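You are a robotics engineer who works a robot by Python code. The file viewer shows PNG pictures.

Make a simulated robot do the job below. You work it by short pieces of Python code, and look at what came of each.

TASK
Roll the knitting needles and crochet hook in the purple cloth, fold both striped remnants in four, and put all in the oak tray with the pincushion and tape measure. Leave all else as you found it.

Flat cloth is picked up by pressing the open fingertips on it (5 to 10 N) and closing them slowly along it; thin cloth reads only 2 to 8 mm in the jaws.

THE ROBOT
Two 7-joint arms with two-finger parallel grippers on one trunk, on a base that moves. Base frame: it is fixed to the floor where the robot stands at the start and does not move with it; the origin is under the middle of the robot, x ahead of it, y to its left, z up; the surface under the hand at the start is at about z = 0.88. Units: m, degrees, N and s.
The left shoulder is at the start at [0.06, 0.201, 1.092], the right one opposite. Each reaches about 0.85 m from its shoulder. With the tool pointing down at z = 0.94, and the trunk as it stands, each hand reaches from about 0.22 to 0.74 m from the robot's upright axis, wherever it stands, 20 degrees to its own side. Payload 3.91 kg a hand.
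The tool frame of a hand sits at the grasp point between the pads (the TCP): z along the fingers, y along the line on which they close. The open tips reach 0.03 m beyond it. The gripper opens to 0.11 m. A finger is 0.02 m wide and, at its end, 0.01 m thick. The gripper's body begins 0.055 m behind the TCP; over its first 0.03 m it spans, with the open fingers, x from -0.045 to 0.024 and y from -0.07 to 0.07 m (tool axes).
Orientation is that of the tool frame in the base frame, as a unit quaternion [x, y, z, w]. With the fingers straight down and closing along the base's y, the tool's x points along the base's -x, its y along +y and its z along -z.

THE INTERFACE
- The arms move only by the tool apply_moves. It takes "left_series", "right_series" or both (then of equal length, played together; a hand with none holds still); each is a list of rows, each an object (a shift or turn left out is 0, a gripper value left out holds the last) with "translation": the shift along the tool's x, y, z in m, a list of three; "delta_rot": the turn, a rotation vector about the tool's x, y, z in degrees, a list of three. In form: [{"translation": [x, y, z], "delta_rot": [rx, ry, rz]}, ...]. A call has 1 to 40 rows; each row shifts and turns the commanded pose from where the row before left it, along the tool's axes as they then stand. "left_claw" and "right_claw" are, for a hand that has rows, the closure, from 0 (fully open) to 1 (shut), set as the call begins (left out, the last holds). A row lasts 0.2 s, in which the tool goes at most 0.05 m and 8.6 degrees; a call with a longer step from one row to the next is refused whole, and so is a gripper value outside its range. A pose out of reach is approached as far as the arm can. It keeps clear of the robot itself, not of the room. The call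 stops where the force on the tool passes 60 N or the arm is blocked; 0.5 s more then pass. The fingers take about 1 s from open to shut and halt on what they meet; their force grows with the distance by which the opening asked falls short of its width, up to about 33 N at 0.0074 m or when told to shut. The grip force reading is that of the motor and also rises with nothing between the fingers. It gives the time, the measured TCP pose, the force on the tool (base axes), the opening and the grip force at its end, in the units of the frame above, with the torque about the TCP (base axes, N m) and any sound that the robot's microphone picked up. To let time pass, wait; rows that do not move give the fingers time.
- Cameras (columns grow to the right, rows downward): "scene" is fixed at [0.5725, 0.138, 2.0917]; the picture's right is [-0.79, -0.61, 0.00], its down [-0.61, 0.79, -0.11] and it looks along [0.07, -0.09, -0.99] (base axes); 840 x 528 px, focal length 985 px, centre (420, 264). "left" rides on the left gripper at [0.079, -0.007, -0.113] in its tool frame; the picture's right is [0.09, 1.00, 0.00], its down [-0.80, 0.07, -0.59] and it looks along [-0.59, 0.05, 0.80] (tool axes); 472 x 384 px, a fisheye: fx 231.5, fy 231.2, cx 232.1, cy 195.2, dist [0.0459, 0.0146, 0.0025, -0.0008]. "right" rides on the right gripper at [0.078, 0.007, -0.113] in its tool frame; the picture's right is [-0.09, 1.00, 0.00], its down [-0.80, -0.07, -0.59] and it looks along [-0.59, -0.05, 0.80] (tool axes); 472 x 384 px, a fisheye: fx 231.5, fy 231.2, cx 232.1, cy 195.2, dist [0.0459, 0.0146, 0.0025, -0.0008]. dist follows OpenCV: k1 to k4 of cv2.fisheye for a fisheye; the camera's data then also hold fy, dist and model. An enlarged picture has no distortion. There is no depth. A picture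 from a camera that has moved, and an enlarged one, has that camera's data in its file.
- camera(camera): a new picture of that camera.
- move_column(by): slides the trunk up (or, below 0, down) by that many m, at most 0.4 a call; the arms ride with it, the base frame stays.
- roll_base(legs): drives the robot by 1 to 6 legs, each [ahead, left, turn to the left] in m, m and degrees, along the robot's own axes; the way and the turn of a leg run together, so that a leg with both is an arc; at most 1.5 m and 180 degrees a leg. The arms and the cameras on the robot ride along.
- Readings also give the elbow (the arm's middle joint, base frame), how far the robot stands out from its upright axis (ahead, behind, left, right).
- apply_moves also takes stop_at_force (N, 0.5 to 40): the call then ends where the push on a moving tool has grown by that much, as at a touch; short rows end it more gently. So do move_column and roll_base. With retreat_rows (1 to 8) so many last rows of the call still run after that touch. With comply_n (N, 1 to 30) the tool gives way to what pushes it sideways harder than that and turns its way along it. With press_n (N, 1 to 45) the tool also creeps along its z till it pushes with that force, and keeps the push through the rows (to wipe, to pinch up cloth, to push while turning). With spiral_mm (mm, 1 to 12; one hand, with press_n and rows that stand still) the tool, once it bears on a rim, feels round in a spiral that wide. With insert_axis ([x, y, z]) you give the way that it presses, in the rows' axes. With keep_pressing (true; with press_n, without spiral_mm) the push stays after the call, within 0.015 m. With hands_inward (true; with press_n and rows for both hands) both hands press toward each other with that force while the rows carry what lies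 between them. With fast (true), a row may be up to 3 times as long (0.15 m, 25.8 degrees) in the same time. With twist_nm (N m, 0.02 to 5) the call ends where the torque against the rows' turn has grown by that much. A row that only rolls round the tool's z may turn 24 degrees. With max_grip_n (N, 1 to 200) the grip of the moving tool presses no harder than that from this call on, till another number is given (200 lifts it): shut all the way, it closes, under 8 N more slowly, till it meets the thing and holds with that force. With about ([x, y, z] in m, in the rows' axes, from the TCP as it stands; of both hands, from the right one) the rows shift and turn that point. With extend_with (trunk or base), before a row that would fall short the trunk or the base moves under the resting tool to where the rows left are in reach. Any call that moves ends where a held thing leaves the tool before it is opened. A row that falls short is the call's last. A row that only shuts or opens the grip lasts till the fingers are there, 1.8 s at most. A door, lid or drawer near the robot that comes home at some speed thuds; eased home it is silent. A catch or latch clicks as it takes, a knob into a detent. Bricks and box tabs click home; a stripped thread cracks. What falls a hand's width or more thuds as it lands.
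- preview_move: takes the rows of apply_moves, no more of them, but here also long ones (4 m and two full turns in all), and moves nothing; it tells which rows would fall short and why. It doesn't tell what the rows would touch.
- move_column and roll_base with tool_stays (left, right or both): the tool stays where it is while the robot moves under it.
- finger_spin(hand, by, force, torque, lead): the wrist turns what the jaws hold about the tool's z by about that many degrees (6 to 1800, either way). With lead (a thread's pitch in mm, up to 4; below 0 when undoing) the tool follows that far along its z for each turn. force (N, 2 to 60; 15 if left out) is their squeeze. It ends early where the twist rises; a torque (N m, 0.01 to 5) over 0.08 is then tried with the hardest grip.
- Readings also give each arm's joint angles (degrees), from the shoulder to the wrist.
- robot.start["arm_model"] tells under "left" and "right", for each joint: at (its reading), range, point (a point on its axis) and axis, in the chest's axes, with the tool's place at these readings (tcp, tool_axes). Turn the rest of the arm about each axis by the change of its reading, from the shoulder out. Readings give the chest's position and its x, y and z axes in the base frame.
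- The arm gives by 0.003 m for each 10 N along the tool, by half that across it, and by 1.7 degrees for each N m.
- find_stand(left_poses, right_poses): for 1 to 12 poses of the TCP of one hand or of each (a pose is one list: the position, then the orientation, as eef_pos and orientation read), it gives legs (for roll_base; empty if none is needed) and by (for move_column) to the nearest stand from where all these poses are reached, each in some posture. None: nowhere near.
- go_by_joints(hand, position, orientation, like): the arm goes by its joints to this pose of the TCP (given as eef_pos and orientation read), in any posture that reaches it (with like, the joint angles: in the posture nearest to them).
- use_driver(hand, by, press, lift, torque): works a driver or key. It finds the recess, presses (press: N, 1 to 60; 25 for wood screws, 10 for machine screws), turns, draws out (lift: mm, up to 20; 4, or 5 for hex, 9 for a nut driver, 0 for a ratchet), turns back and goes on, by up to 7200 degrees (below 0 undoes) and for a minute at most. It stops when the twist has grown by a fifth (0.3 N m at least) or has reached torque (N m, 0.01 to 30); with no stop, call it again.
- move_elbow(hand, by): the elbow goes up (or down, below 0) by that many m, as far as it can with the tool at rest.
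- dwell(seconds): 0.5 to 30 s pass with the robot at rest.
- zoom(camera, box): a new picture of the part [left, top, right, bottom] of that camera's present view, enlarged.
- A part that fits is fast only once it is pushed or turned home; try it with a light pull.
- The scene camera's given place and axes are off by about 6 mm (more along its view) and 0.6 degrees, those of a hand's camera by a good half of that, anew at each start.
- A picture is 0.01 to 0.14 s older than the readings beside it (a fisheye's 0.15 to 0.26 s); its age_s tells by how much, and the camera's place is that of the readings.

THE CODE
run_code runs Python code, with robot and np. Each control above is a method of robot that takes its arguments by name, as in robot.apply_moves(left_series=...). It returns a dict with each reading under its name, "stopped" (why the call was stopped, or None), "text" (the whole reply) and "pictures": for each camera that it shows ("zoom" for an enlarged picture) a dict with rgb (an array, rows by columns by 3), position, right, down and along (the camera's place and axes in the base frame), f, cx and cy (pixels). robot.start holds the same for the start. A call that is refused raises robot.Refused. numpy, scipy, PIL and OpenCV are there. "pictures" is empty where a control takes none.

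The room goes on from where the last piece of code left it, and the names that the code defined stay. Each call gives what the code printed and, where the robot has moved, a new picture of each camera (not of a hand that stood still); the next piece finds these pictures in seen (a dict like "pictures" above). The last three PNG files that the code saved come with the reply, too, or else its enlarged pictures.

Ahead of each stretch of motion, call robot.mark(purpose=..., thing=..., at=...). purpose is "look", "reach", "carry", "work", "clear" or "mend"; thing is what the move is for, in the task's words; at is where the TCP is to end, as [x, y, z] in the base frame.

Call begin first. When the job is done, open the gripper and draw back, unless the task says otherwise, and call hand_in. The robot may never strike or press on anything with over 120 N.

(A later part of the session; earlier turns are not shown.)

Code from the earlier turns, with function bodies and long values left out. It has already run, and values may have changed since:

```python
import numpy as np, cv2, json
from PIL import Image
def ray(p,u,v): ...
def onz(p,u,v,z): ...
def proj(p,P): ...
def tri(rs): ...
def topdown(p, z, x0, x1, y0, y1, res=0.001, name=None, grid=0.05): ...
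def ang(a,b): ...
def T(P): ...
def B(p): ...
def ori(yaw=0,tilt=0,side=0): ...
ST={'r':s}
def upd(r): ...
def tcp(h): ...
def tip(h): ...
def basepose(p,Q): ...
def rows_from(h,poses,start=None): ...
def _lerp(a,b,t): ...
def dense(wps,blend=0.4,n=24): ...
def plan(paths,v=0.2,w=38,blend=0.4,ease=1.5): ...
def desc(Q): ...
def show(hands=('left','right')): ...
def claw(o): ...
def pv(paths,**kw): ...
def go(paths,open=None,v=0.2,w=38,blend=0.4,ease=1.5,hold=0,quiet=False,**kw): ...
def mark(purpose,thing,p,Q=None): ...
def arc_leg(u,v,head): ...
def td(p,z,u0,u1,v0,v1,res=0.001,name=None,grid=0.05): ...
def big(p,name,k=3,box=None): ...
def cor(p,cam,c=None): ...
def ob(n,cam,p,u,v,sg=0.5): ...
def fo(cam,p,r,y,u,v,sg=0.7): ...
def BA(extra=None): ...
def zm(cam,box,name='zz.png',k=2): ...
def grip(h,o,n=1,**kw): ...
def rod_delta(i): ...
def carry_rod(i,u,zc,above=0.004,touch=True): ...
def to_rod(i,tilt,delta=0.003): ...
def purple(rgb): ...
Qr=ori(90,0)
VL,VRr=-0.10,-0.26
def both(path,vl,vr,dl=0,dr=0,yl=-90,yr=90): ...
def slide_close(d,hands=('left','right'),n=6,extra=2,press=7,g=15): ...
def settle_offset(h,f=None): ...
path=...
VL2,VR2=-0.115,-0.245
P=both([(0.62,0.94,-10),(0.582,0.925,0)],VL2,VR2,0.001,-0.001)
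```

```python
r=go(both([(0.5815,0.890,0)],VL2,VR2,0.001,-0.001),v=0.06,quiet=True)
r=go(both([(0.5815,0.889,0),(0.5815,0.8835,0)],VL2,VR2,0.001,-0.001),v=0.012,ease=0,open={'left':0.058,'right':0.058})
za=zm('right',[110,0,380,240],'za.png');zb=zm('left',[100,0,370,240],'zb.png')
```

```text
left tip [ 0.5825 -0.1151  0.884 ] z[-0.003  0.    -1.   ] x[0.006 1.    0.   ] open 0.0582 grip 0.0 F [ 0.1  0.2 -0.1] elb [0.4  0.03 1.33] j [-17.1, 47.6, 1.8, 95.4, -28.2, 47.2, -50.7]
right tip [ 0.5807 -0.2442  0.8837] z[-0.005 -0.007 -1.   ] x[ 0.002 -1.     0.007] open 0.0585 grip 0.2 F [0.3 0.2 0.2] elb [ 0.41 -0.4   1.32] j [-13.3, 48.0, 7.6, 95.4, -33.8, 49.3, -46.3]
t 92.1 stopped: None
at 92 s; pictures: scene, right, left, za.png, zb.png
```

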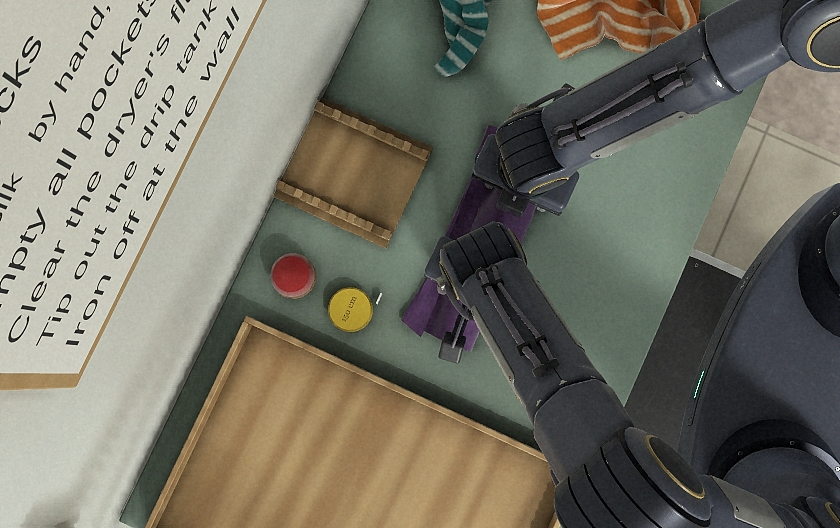

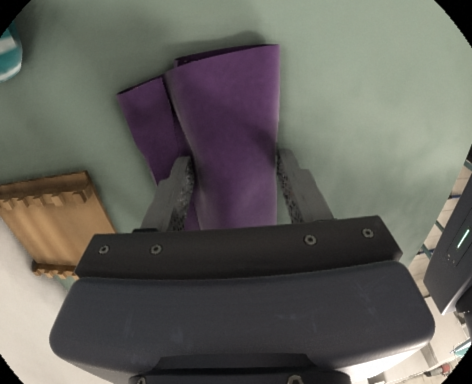

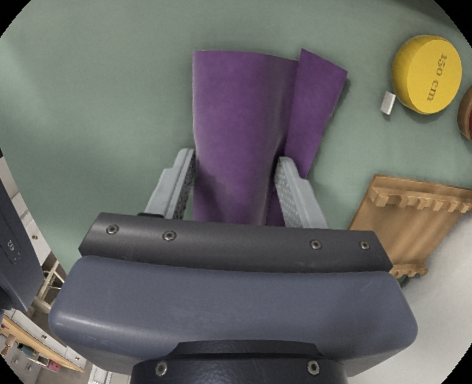

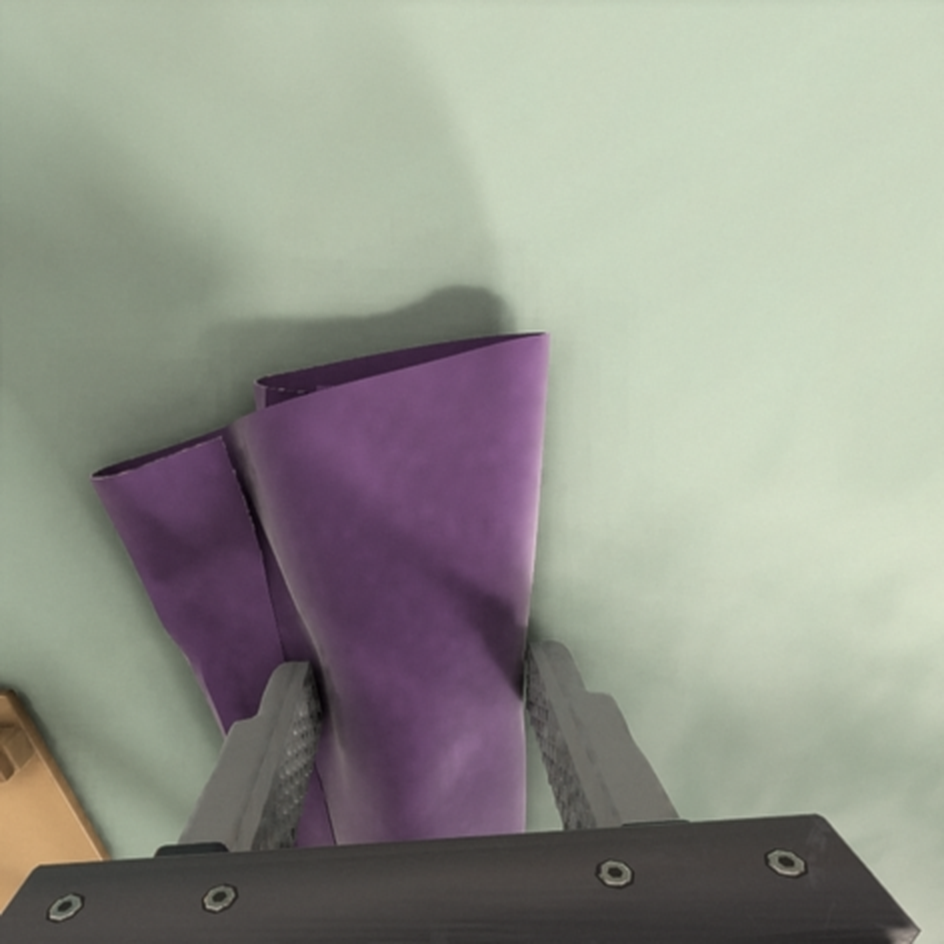

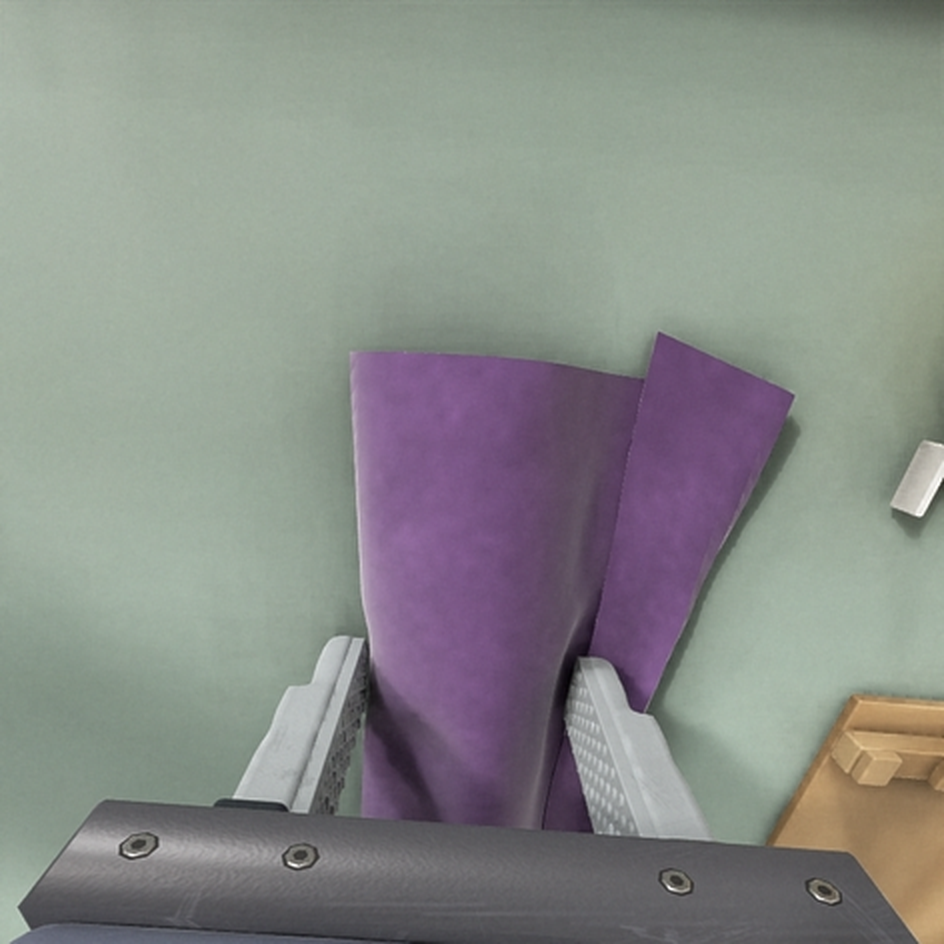

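```python
r=go(both([(0.5815,0.8827,0)],VL2,VR2,0.001,-0.001),v=0.006,ease=0,hold=5,open={'left':0.0,'right':0.0},max_grip_n=7)
za=zm('right',[110,0,380,240],'za.png');zb=zm('left',[100,0,370,240],'zb.png')
```

```text
left tip [ 0.5828 -0.1144  0.8832] z[ 0.     0.003 -1.   ] x[-0.009  1.     0.003] open 0.0396 grip 0.1 F [-0.4 -0.  -0.1] elb [0.4  0.03 1.33] j [-17.2, 47.7, 1.5, 95.5, -28.2, 46.9, -50.0]
right tip [ 0.5802 -0.2453  0.8834] z[ 0.003  0.003 -1.   ] x[ 0.002 -1.    -0.002] open 0.0346 grip 4.9 F [-0.2  0.   2.3] elb [ 0.41 -0.41  1.33] j [-13.0, 47.6, 7.6, 96.2, -33.9, 48.2, -46.3]
t 94.8 stopped: None
at 96 s; pictures: scene, right, left, za.png, zb.png
```

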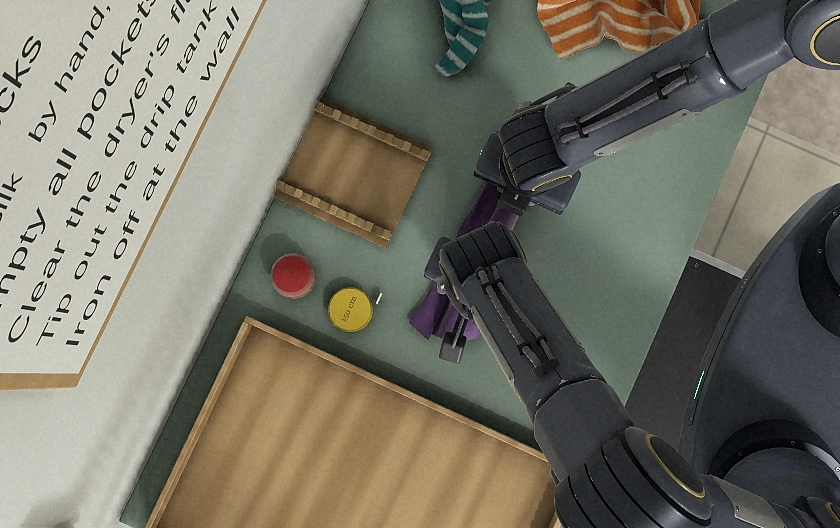

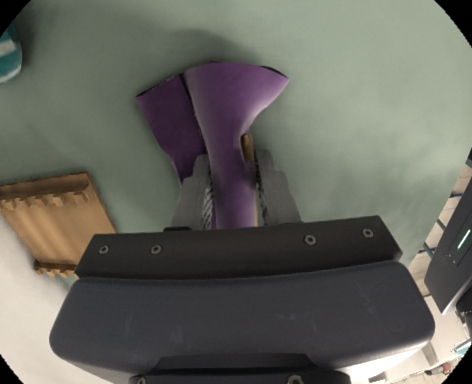

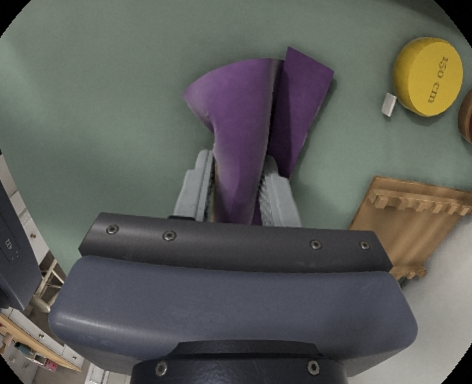

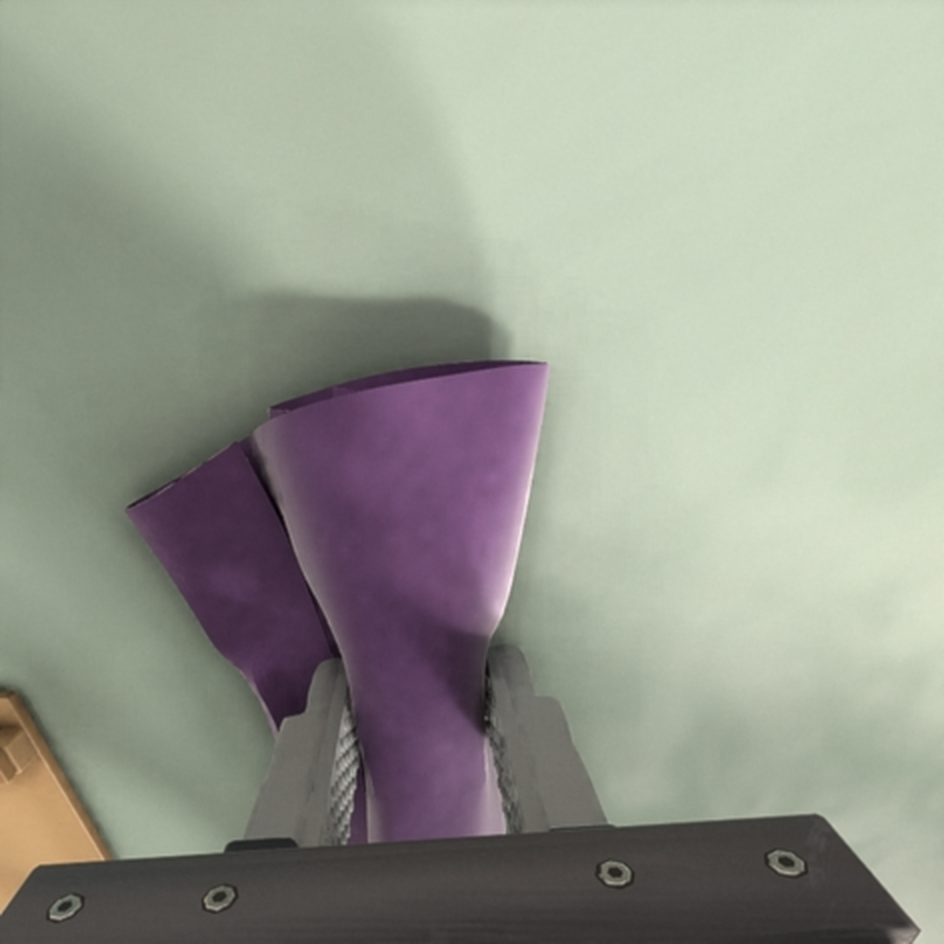

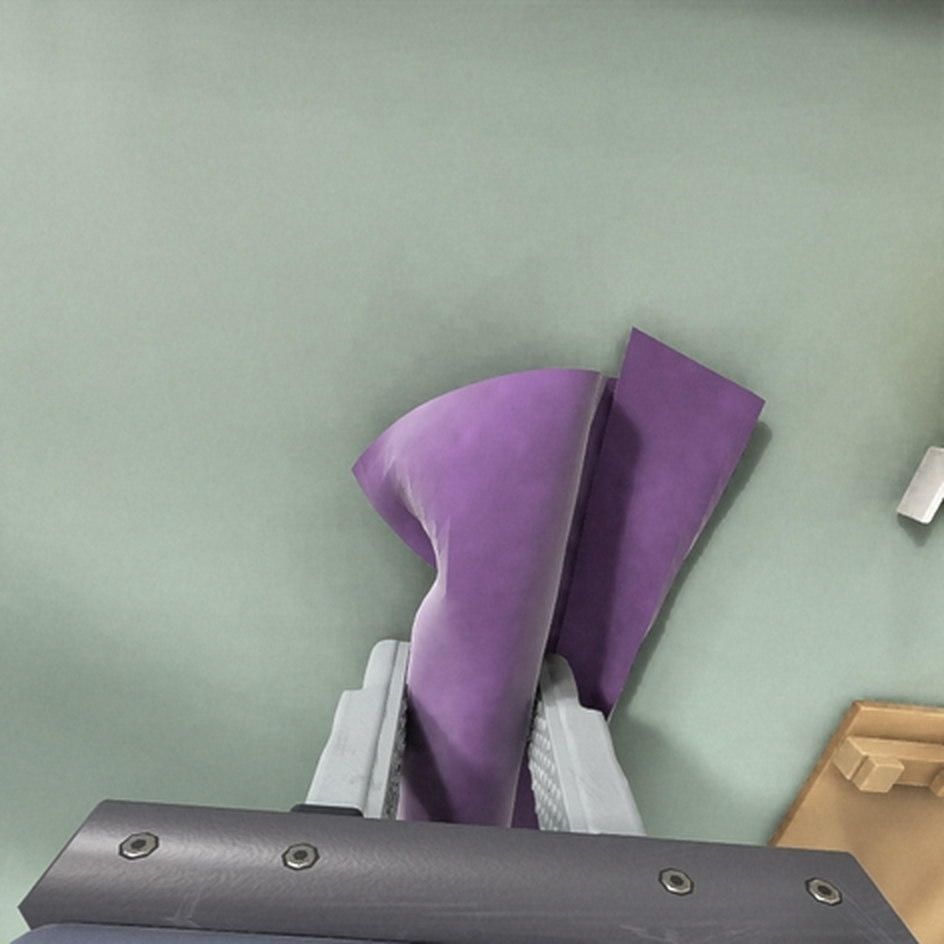

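```python
za=zm('right',[160,40,320,240],'za.png');zb=zm('left',[160,40,320,240],'zb.png')
zs=zm('scene',[440,150,560,260],'zs.png',k=1)
```

```text
at 97 s; pictures: za.png, zb.png, zs.png
```

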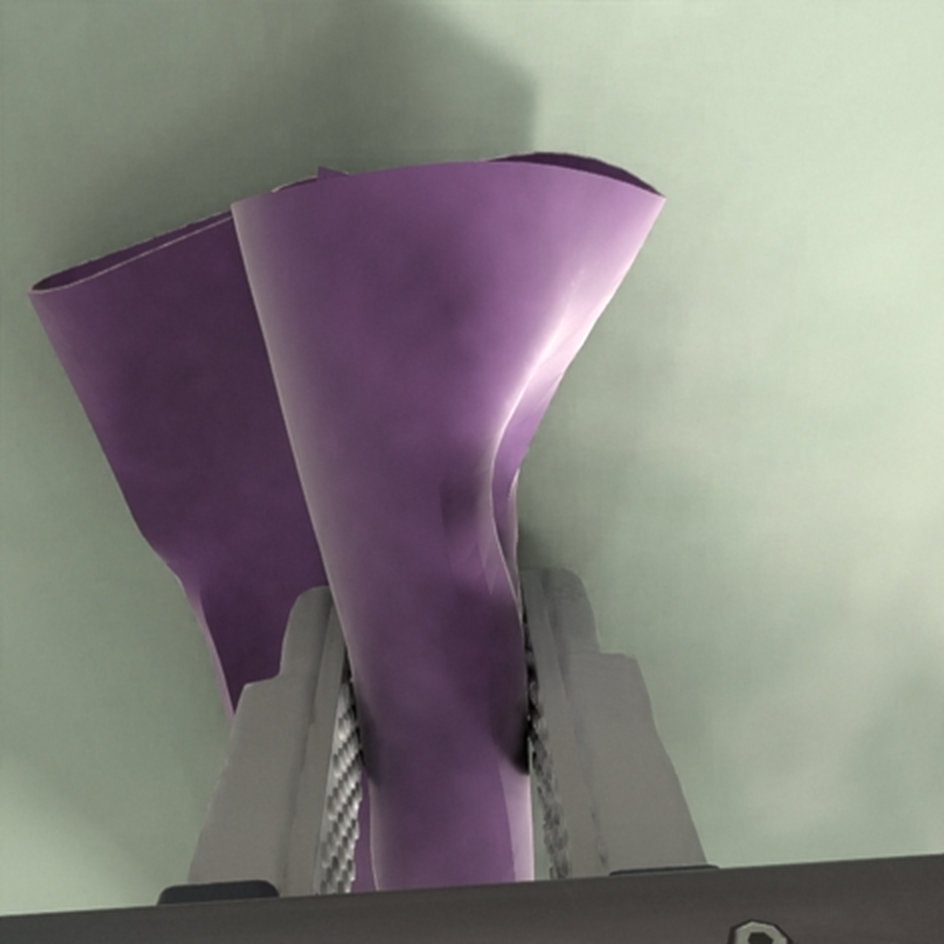

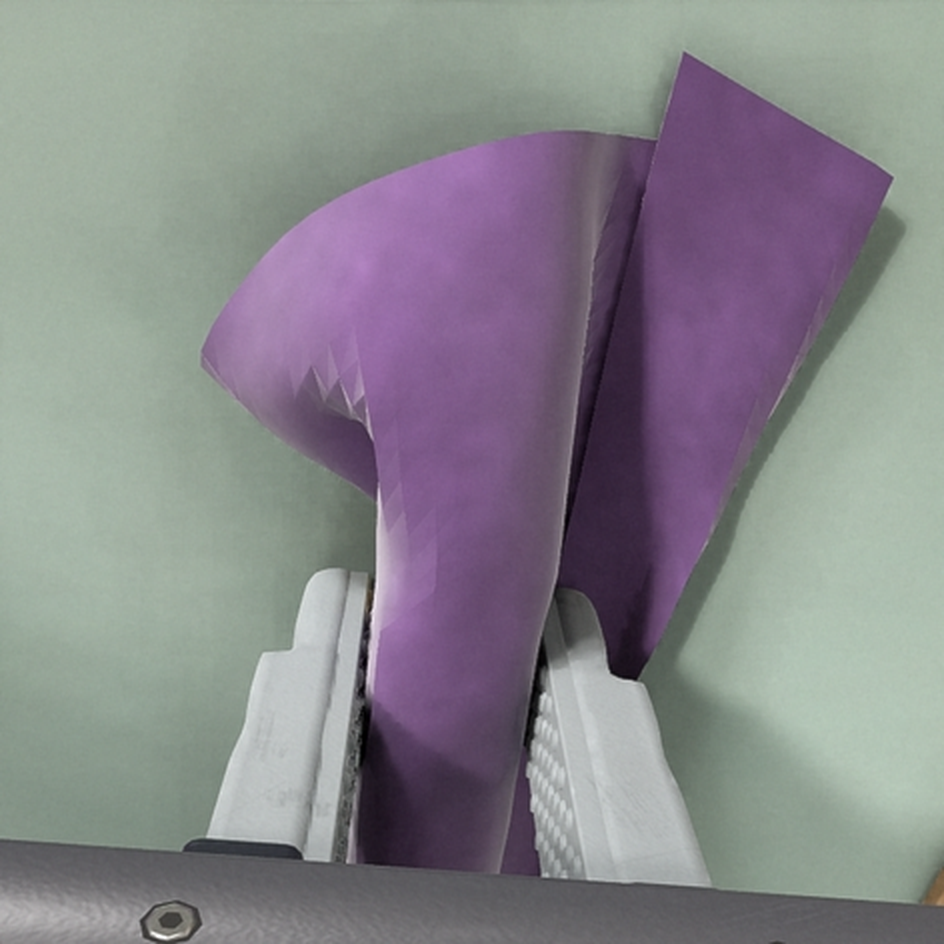

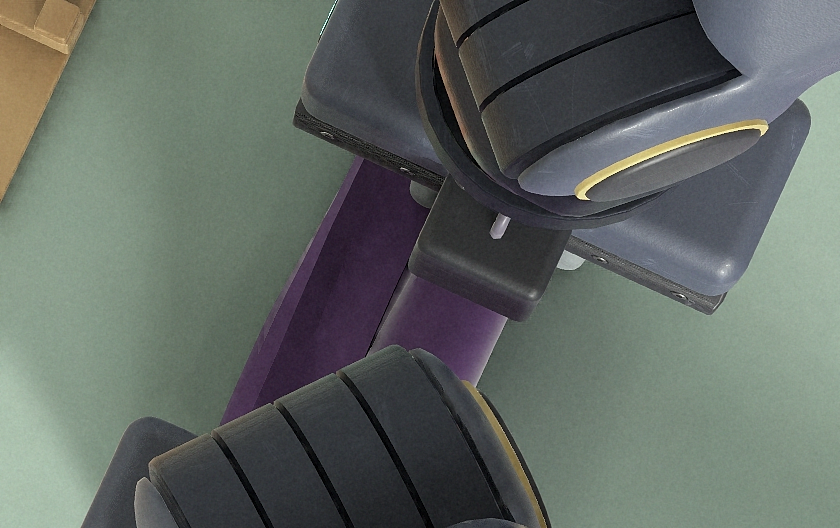

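```python
r=upd(robot.dwell(seconds=0.5));show()
a=robot.camera(camera='right')['pictures']['right'];b=robot.camera(camera='left')['pictures']['left']
Image.fromarray(np.concatenate([a['rgb'][20:240,120:350],b['rgb'][20:240,120:350]],1)).resize((460*3,220*3),Image.LANCZOS).save('ab.png')
```

```text
left tip [ 0.5832 -0.1156  0.885 ] z[ 0.004 -0.002 -1.   ] x[-0.007  1.    -0.002] open 0.0262 grip 5.3 F [-0.7 -0.6  6.8] elb [0.4  0.03 1.33] j [-17.2, 47.5, 1.6, 95.5, -28.2, 46.9, -50.1]
right tip [ 0.5806 -0.2452  0.884 ] z[ 0.003  0.002 -1.   ] x[-0.006 -1.    -0.003] open 0.0251 grip 6.6 F [0.6 0.4 3.9] elb [ 0.41 -0.41  1.33] j [-13.0, 47.6, 7.5, 96.1, -33.8, 48.2, -46.1]
t 97.5 stopped: None
at 98 s; pictures: scene, ab.png
```

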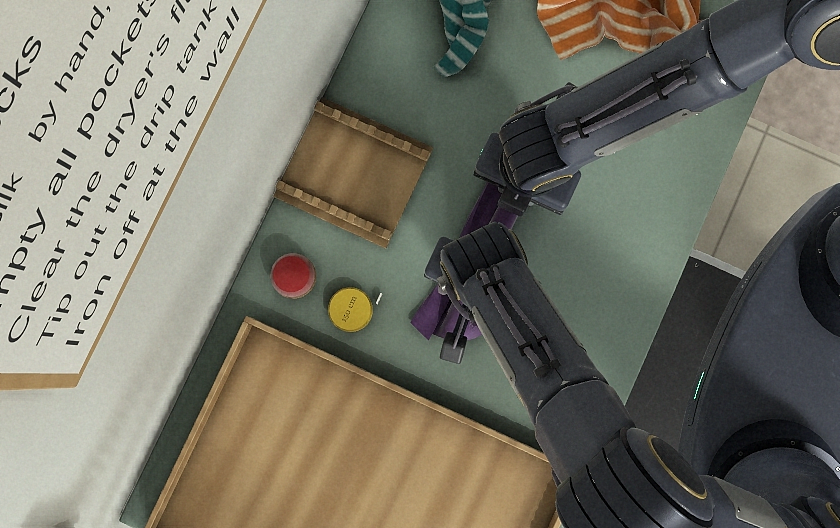

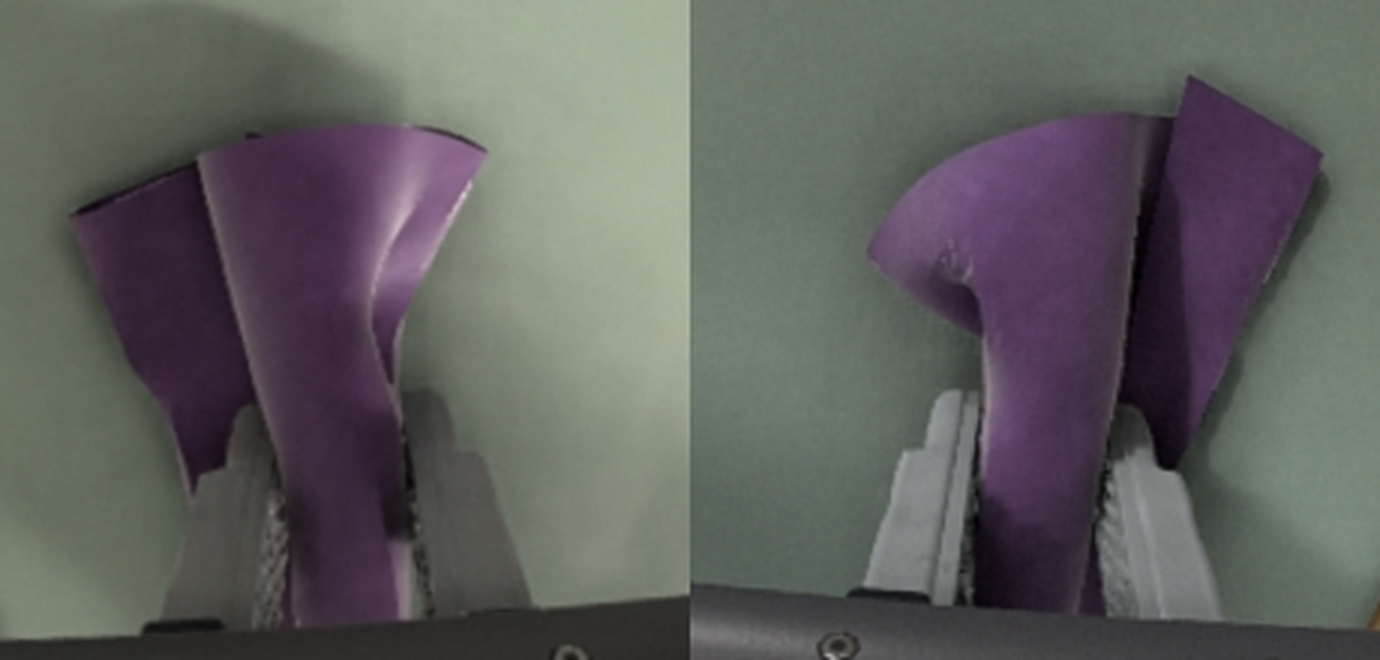

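```python
P=both([(0.582,0.91,3),(0.595,0.945,22),(0.605,0.962,45)],VL2,VR2,0.001,-0.001)
pv(P,v=0.07,w=28)
mark('work','purple cloth',[0.65,VR2,0.895],ori(90,45))
r=go(P,v=0.07,w=28,hold=2)
za=zm('right',[110,0,380,240],'za.png');zb=zm('left',[100,0,370,240],'zb.png')
zs=zm('scene',[380,110,600,360],'zs.png',k=2)
```

```text
rows 11 every row is in reach
left tip [ 0.6053 -0.1151  0.9595] z[ 0.702 -0.002 -0.712] x[0.005 1.    0.002] open 0.0145 grip 8.5 F [-0.2 -0.5 -0.4] elb [ 0.22 -0.22  1.33] j [-79.6, 65.8, -70.0, 123.7, -57.4, -19.4, 8.2]
right tip [ 0.6037 -0.2452  0.9609] z[ 0.704  0.002 -0.71 ] x[-0.    -1.    -0.002] open 0.0148 grip 6.2 F [ 0.  0. -1.] elb [ 0.31 -0.34  1.4 ] j [-46.3, 37.0, -22.6, 124.1, -118.1, 25.1, 47.3]
t 102.7 stopped: None
at 103 s; pictures: scene, right, left, za.png, zb.png, zs.png
```

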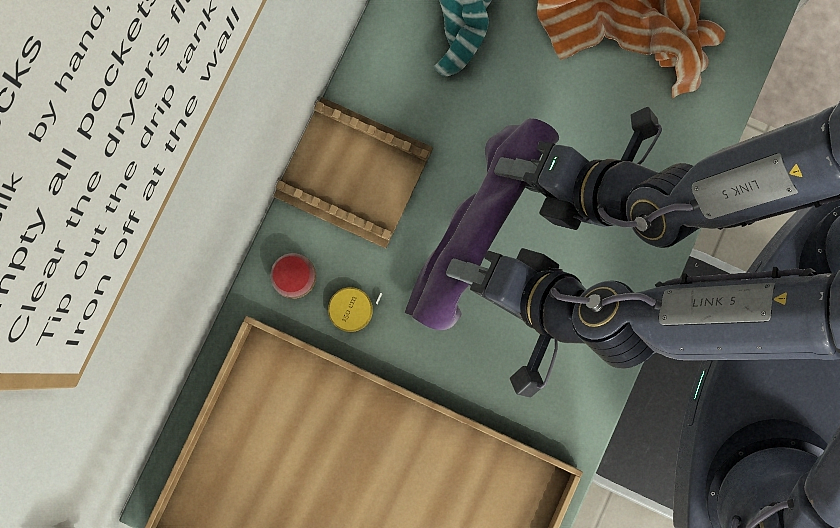

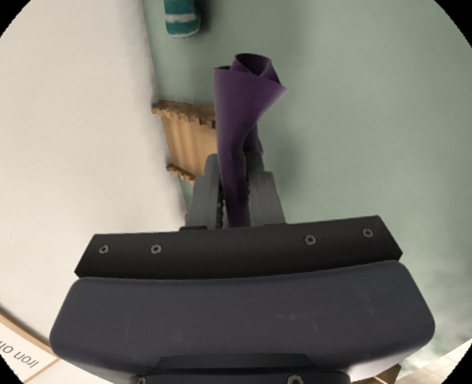

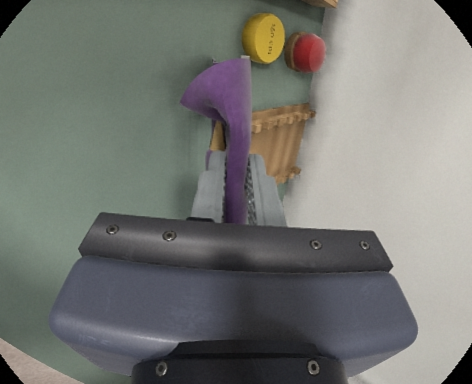

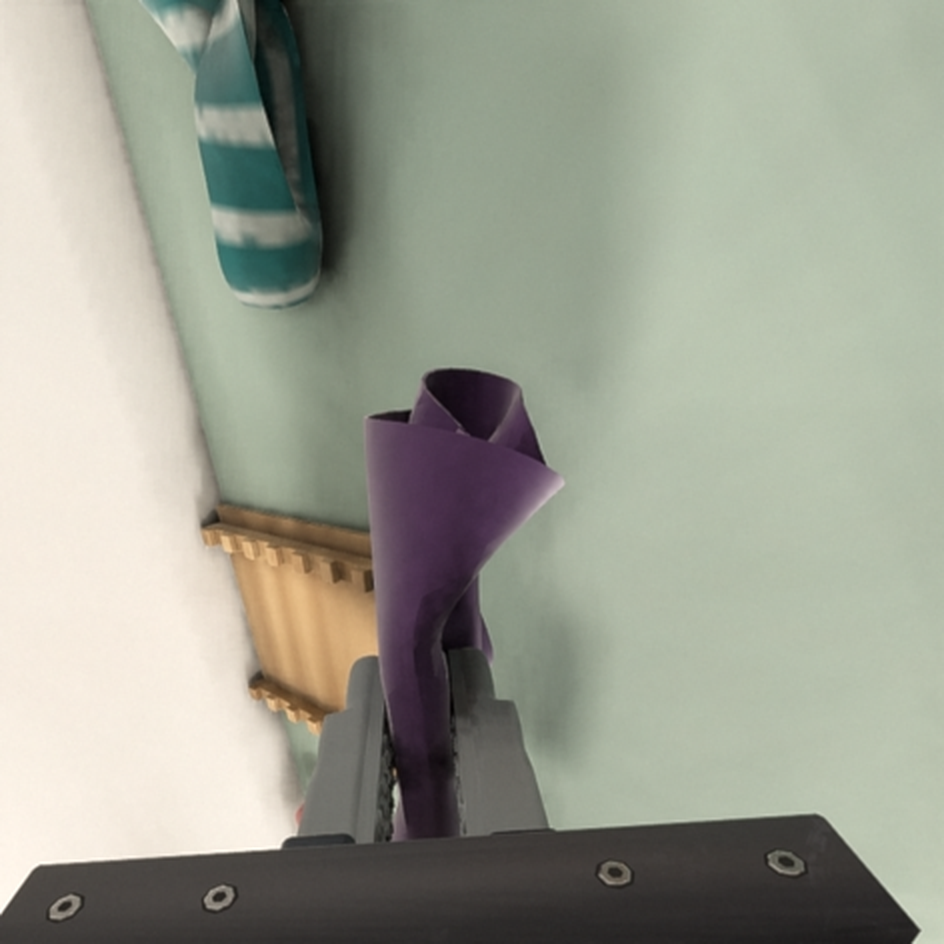

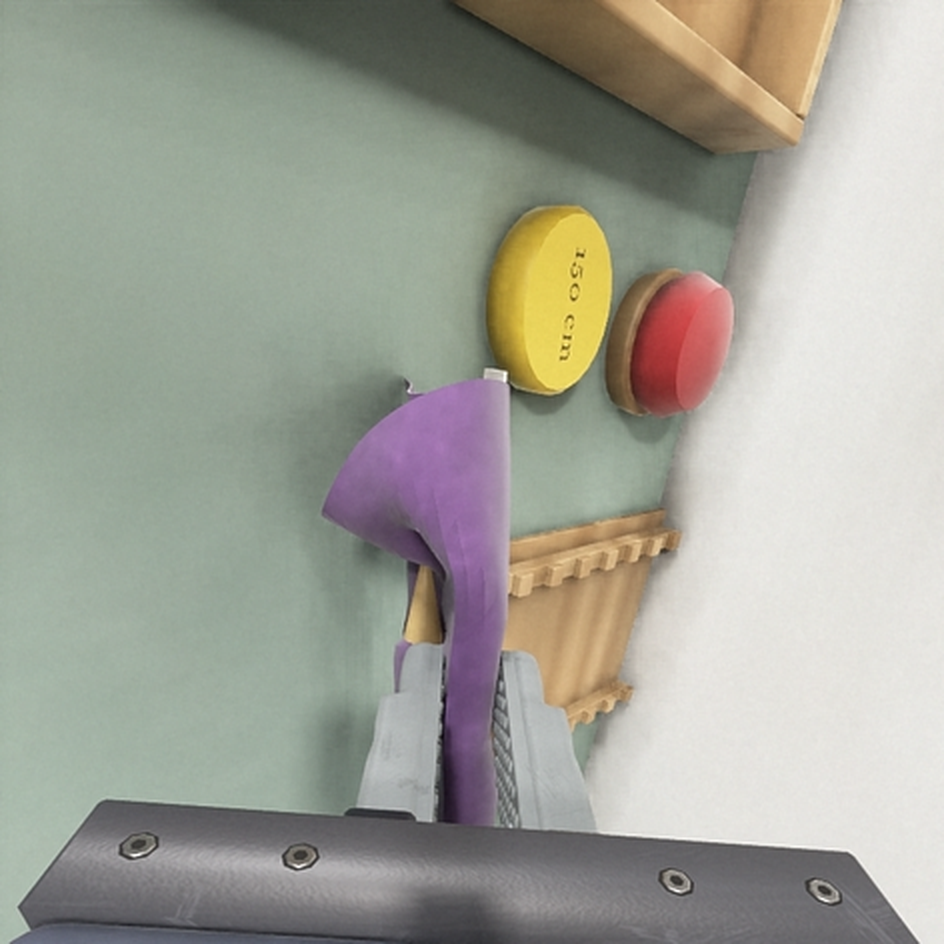

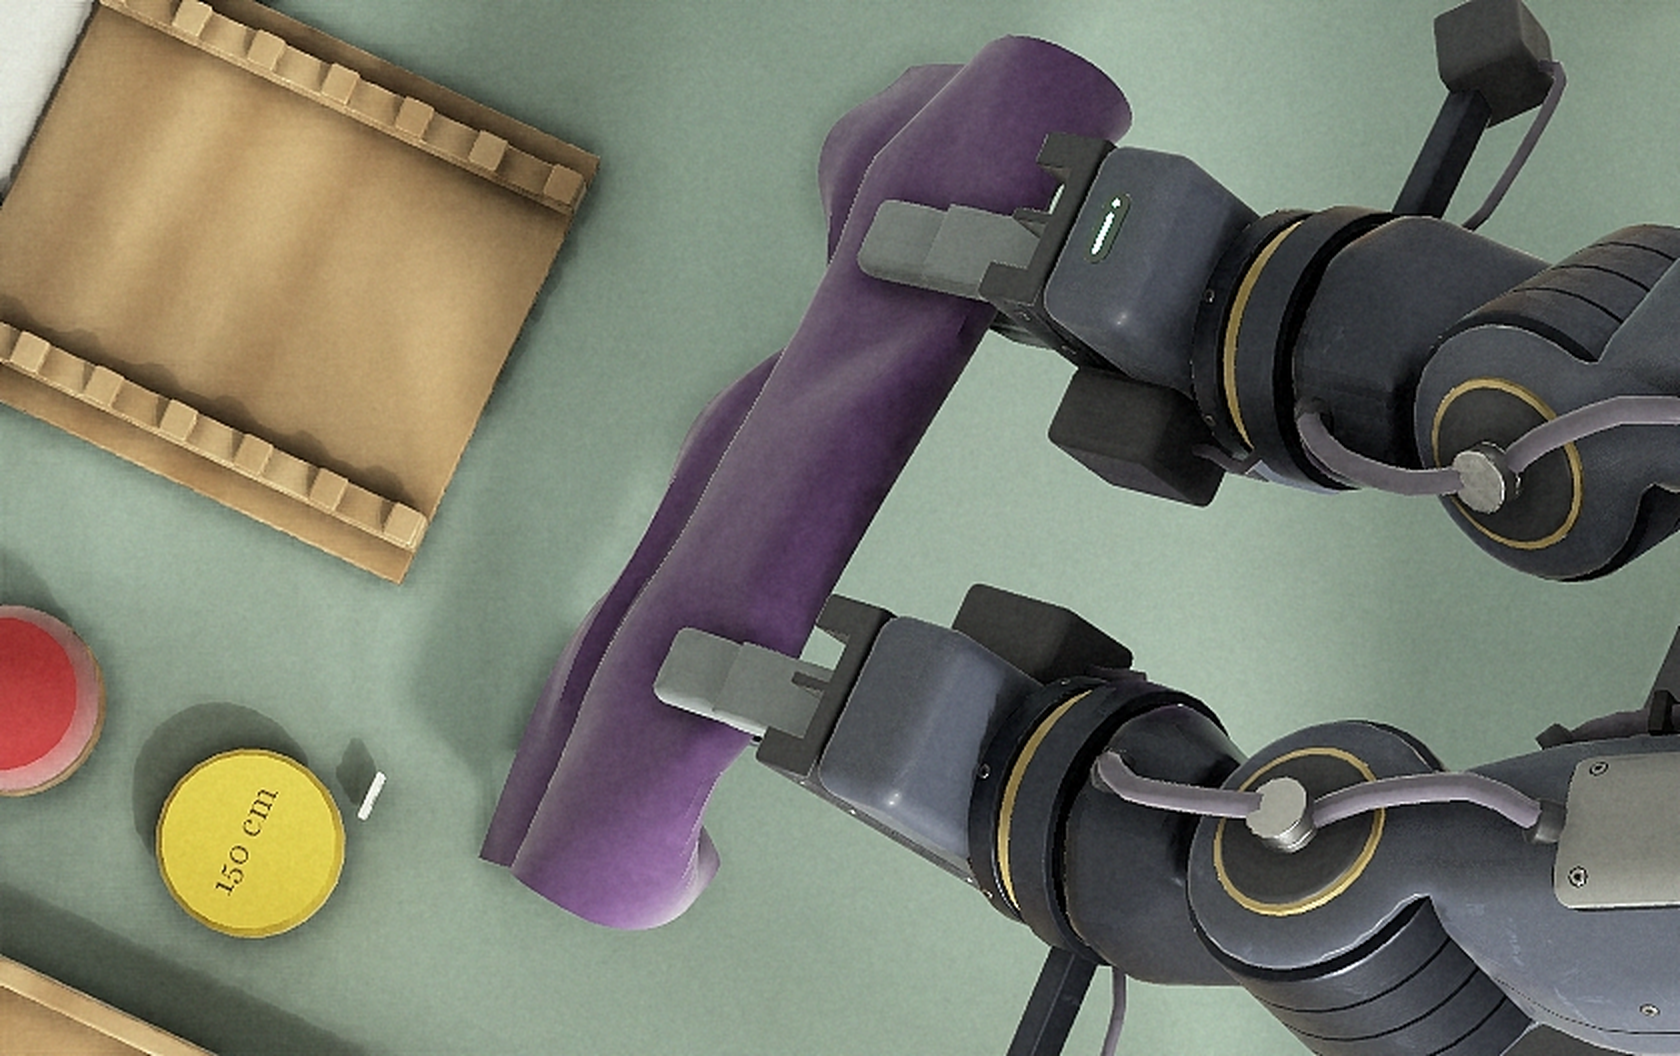

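```python
zb=zm('left',[185,95,265,195],'zb.png');za=zm('right',[205,40,305,190],'za.png')
```

```text
at 103 s; pictures: zb.png, za.png
```

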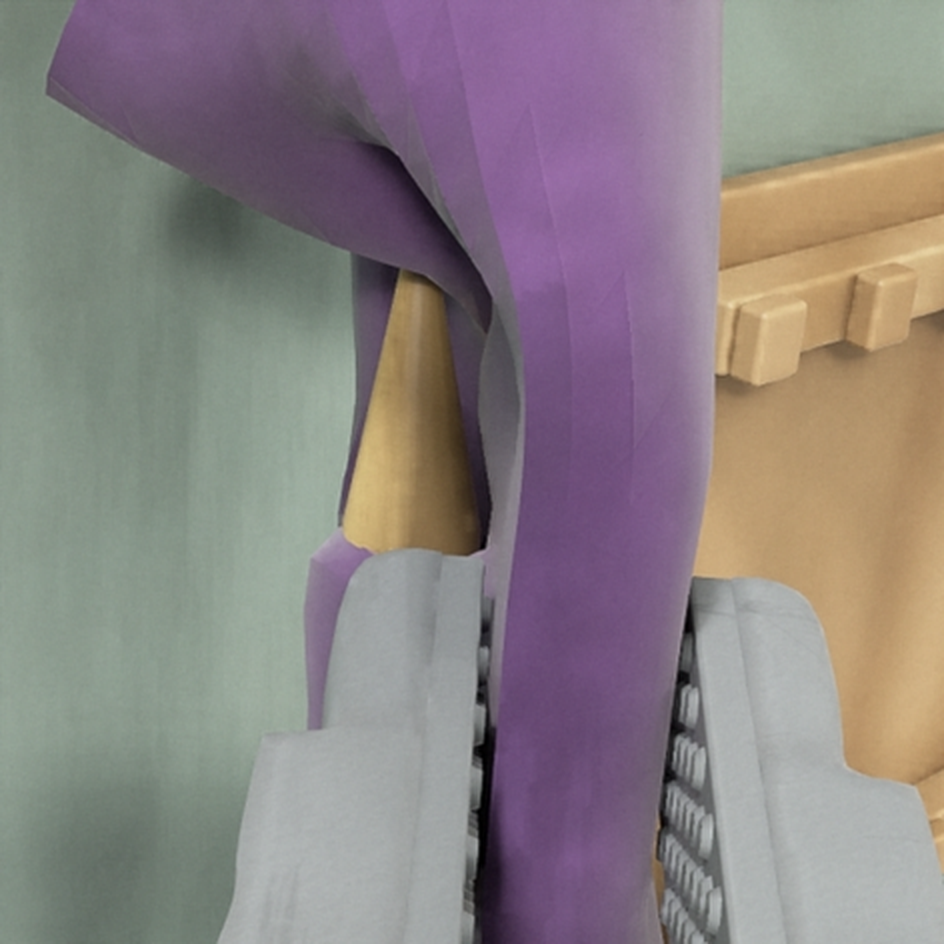

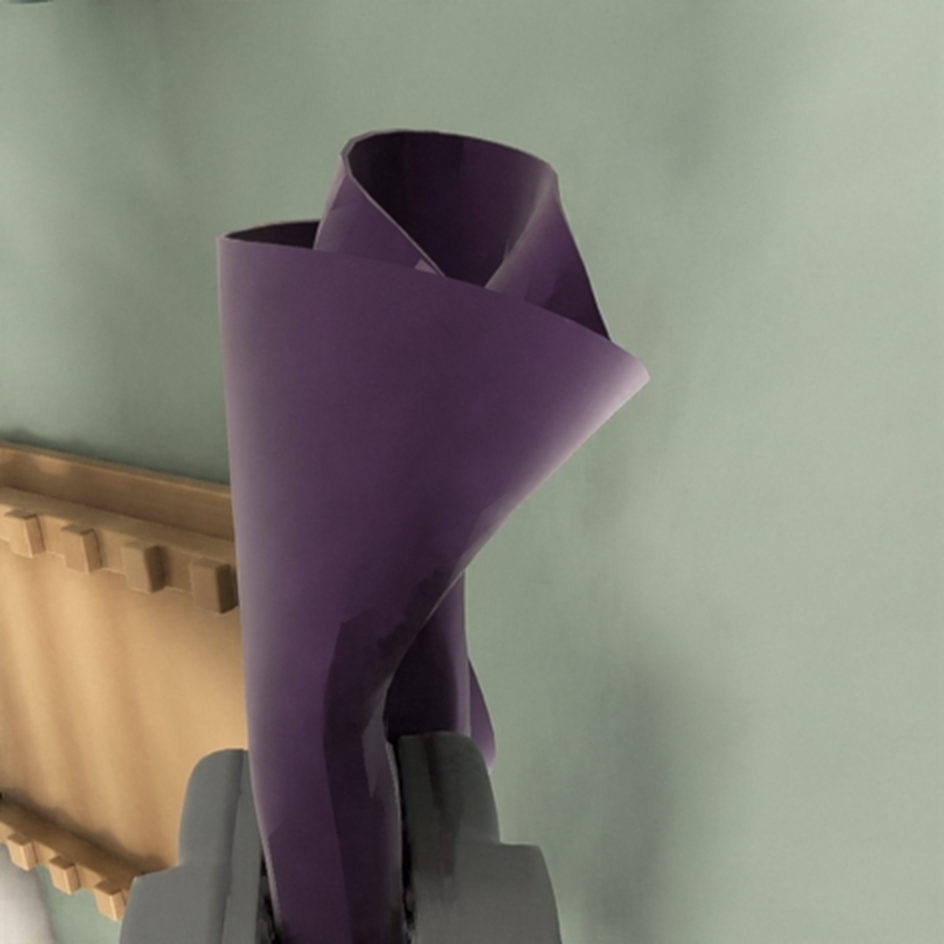

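```python
P=both([(0.600,0.937,45),(0.610,0.919,45),(0.634,0.906,45)],VL2,VR2,0.001,-0.001)
pv(P,v=0.05)
r=go(P,v=0.05,hold=1)
za=zm('right',[160,30,330,220],'za.png');zb=zm('left',[150,30,320,220],'zb.png')
zs=zm('scene',[380,110,600,360],'zs.png',k=2)
```

```text
rows 9 every row is in reach
left tip [ 0.6349 -0.1144  0.906 ] z[ 0.708 -0.002 -0.706] x[ 0.001  1.    -0.001] open 0.0145 grip 8.5 F [-1.2 -0.6  1.2] elb [ 0.28 -0.23  1.29] j [-69.9, 72.4, -62.2, 119.0, -35.1, -21.8, -10.6]
right tip [ 0.6337 -0.2449  0.9063] z[ 0.708  0.002 -0.706] x[ 0.007 -1.     0.004] open 0.0150 grip 6.3 F [ 0.5  0.2 -0.2] elb [ 0.37 -0.32  1.36] j [-35.9, 47.1, -16.6, 119.0, -132.5, 29.4, 58.8]
t 105.6 stopped: None
at 106 s; pictures: scene, right, left, za.png, zb.png, zs.png
```

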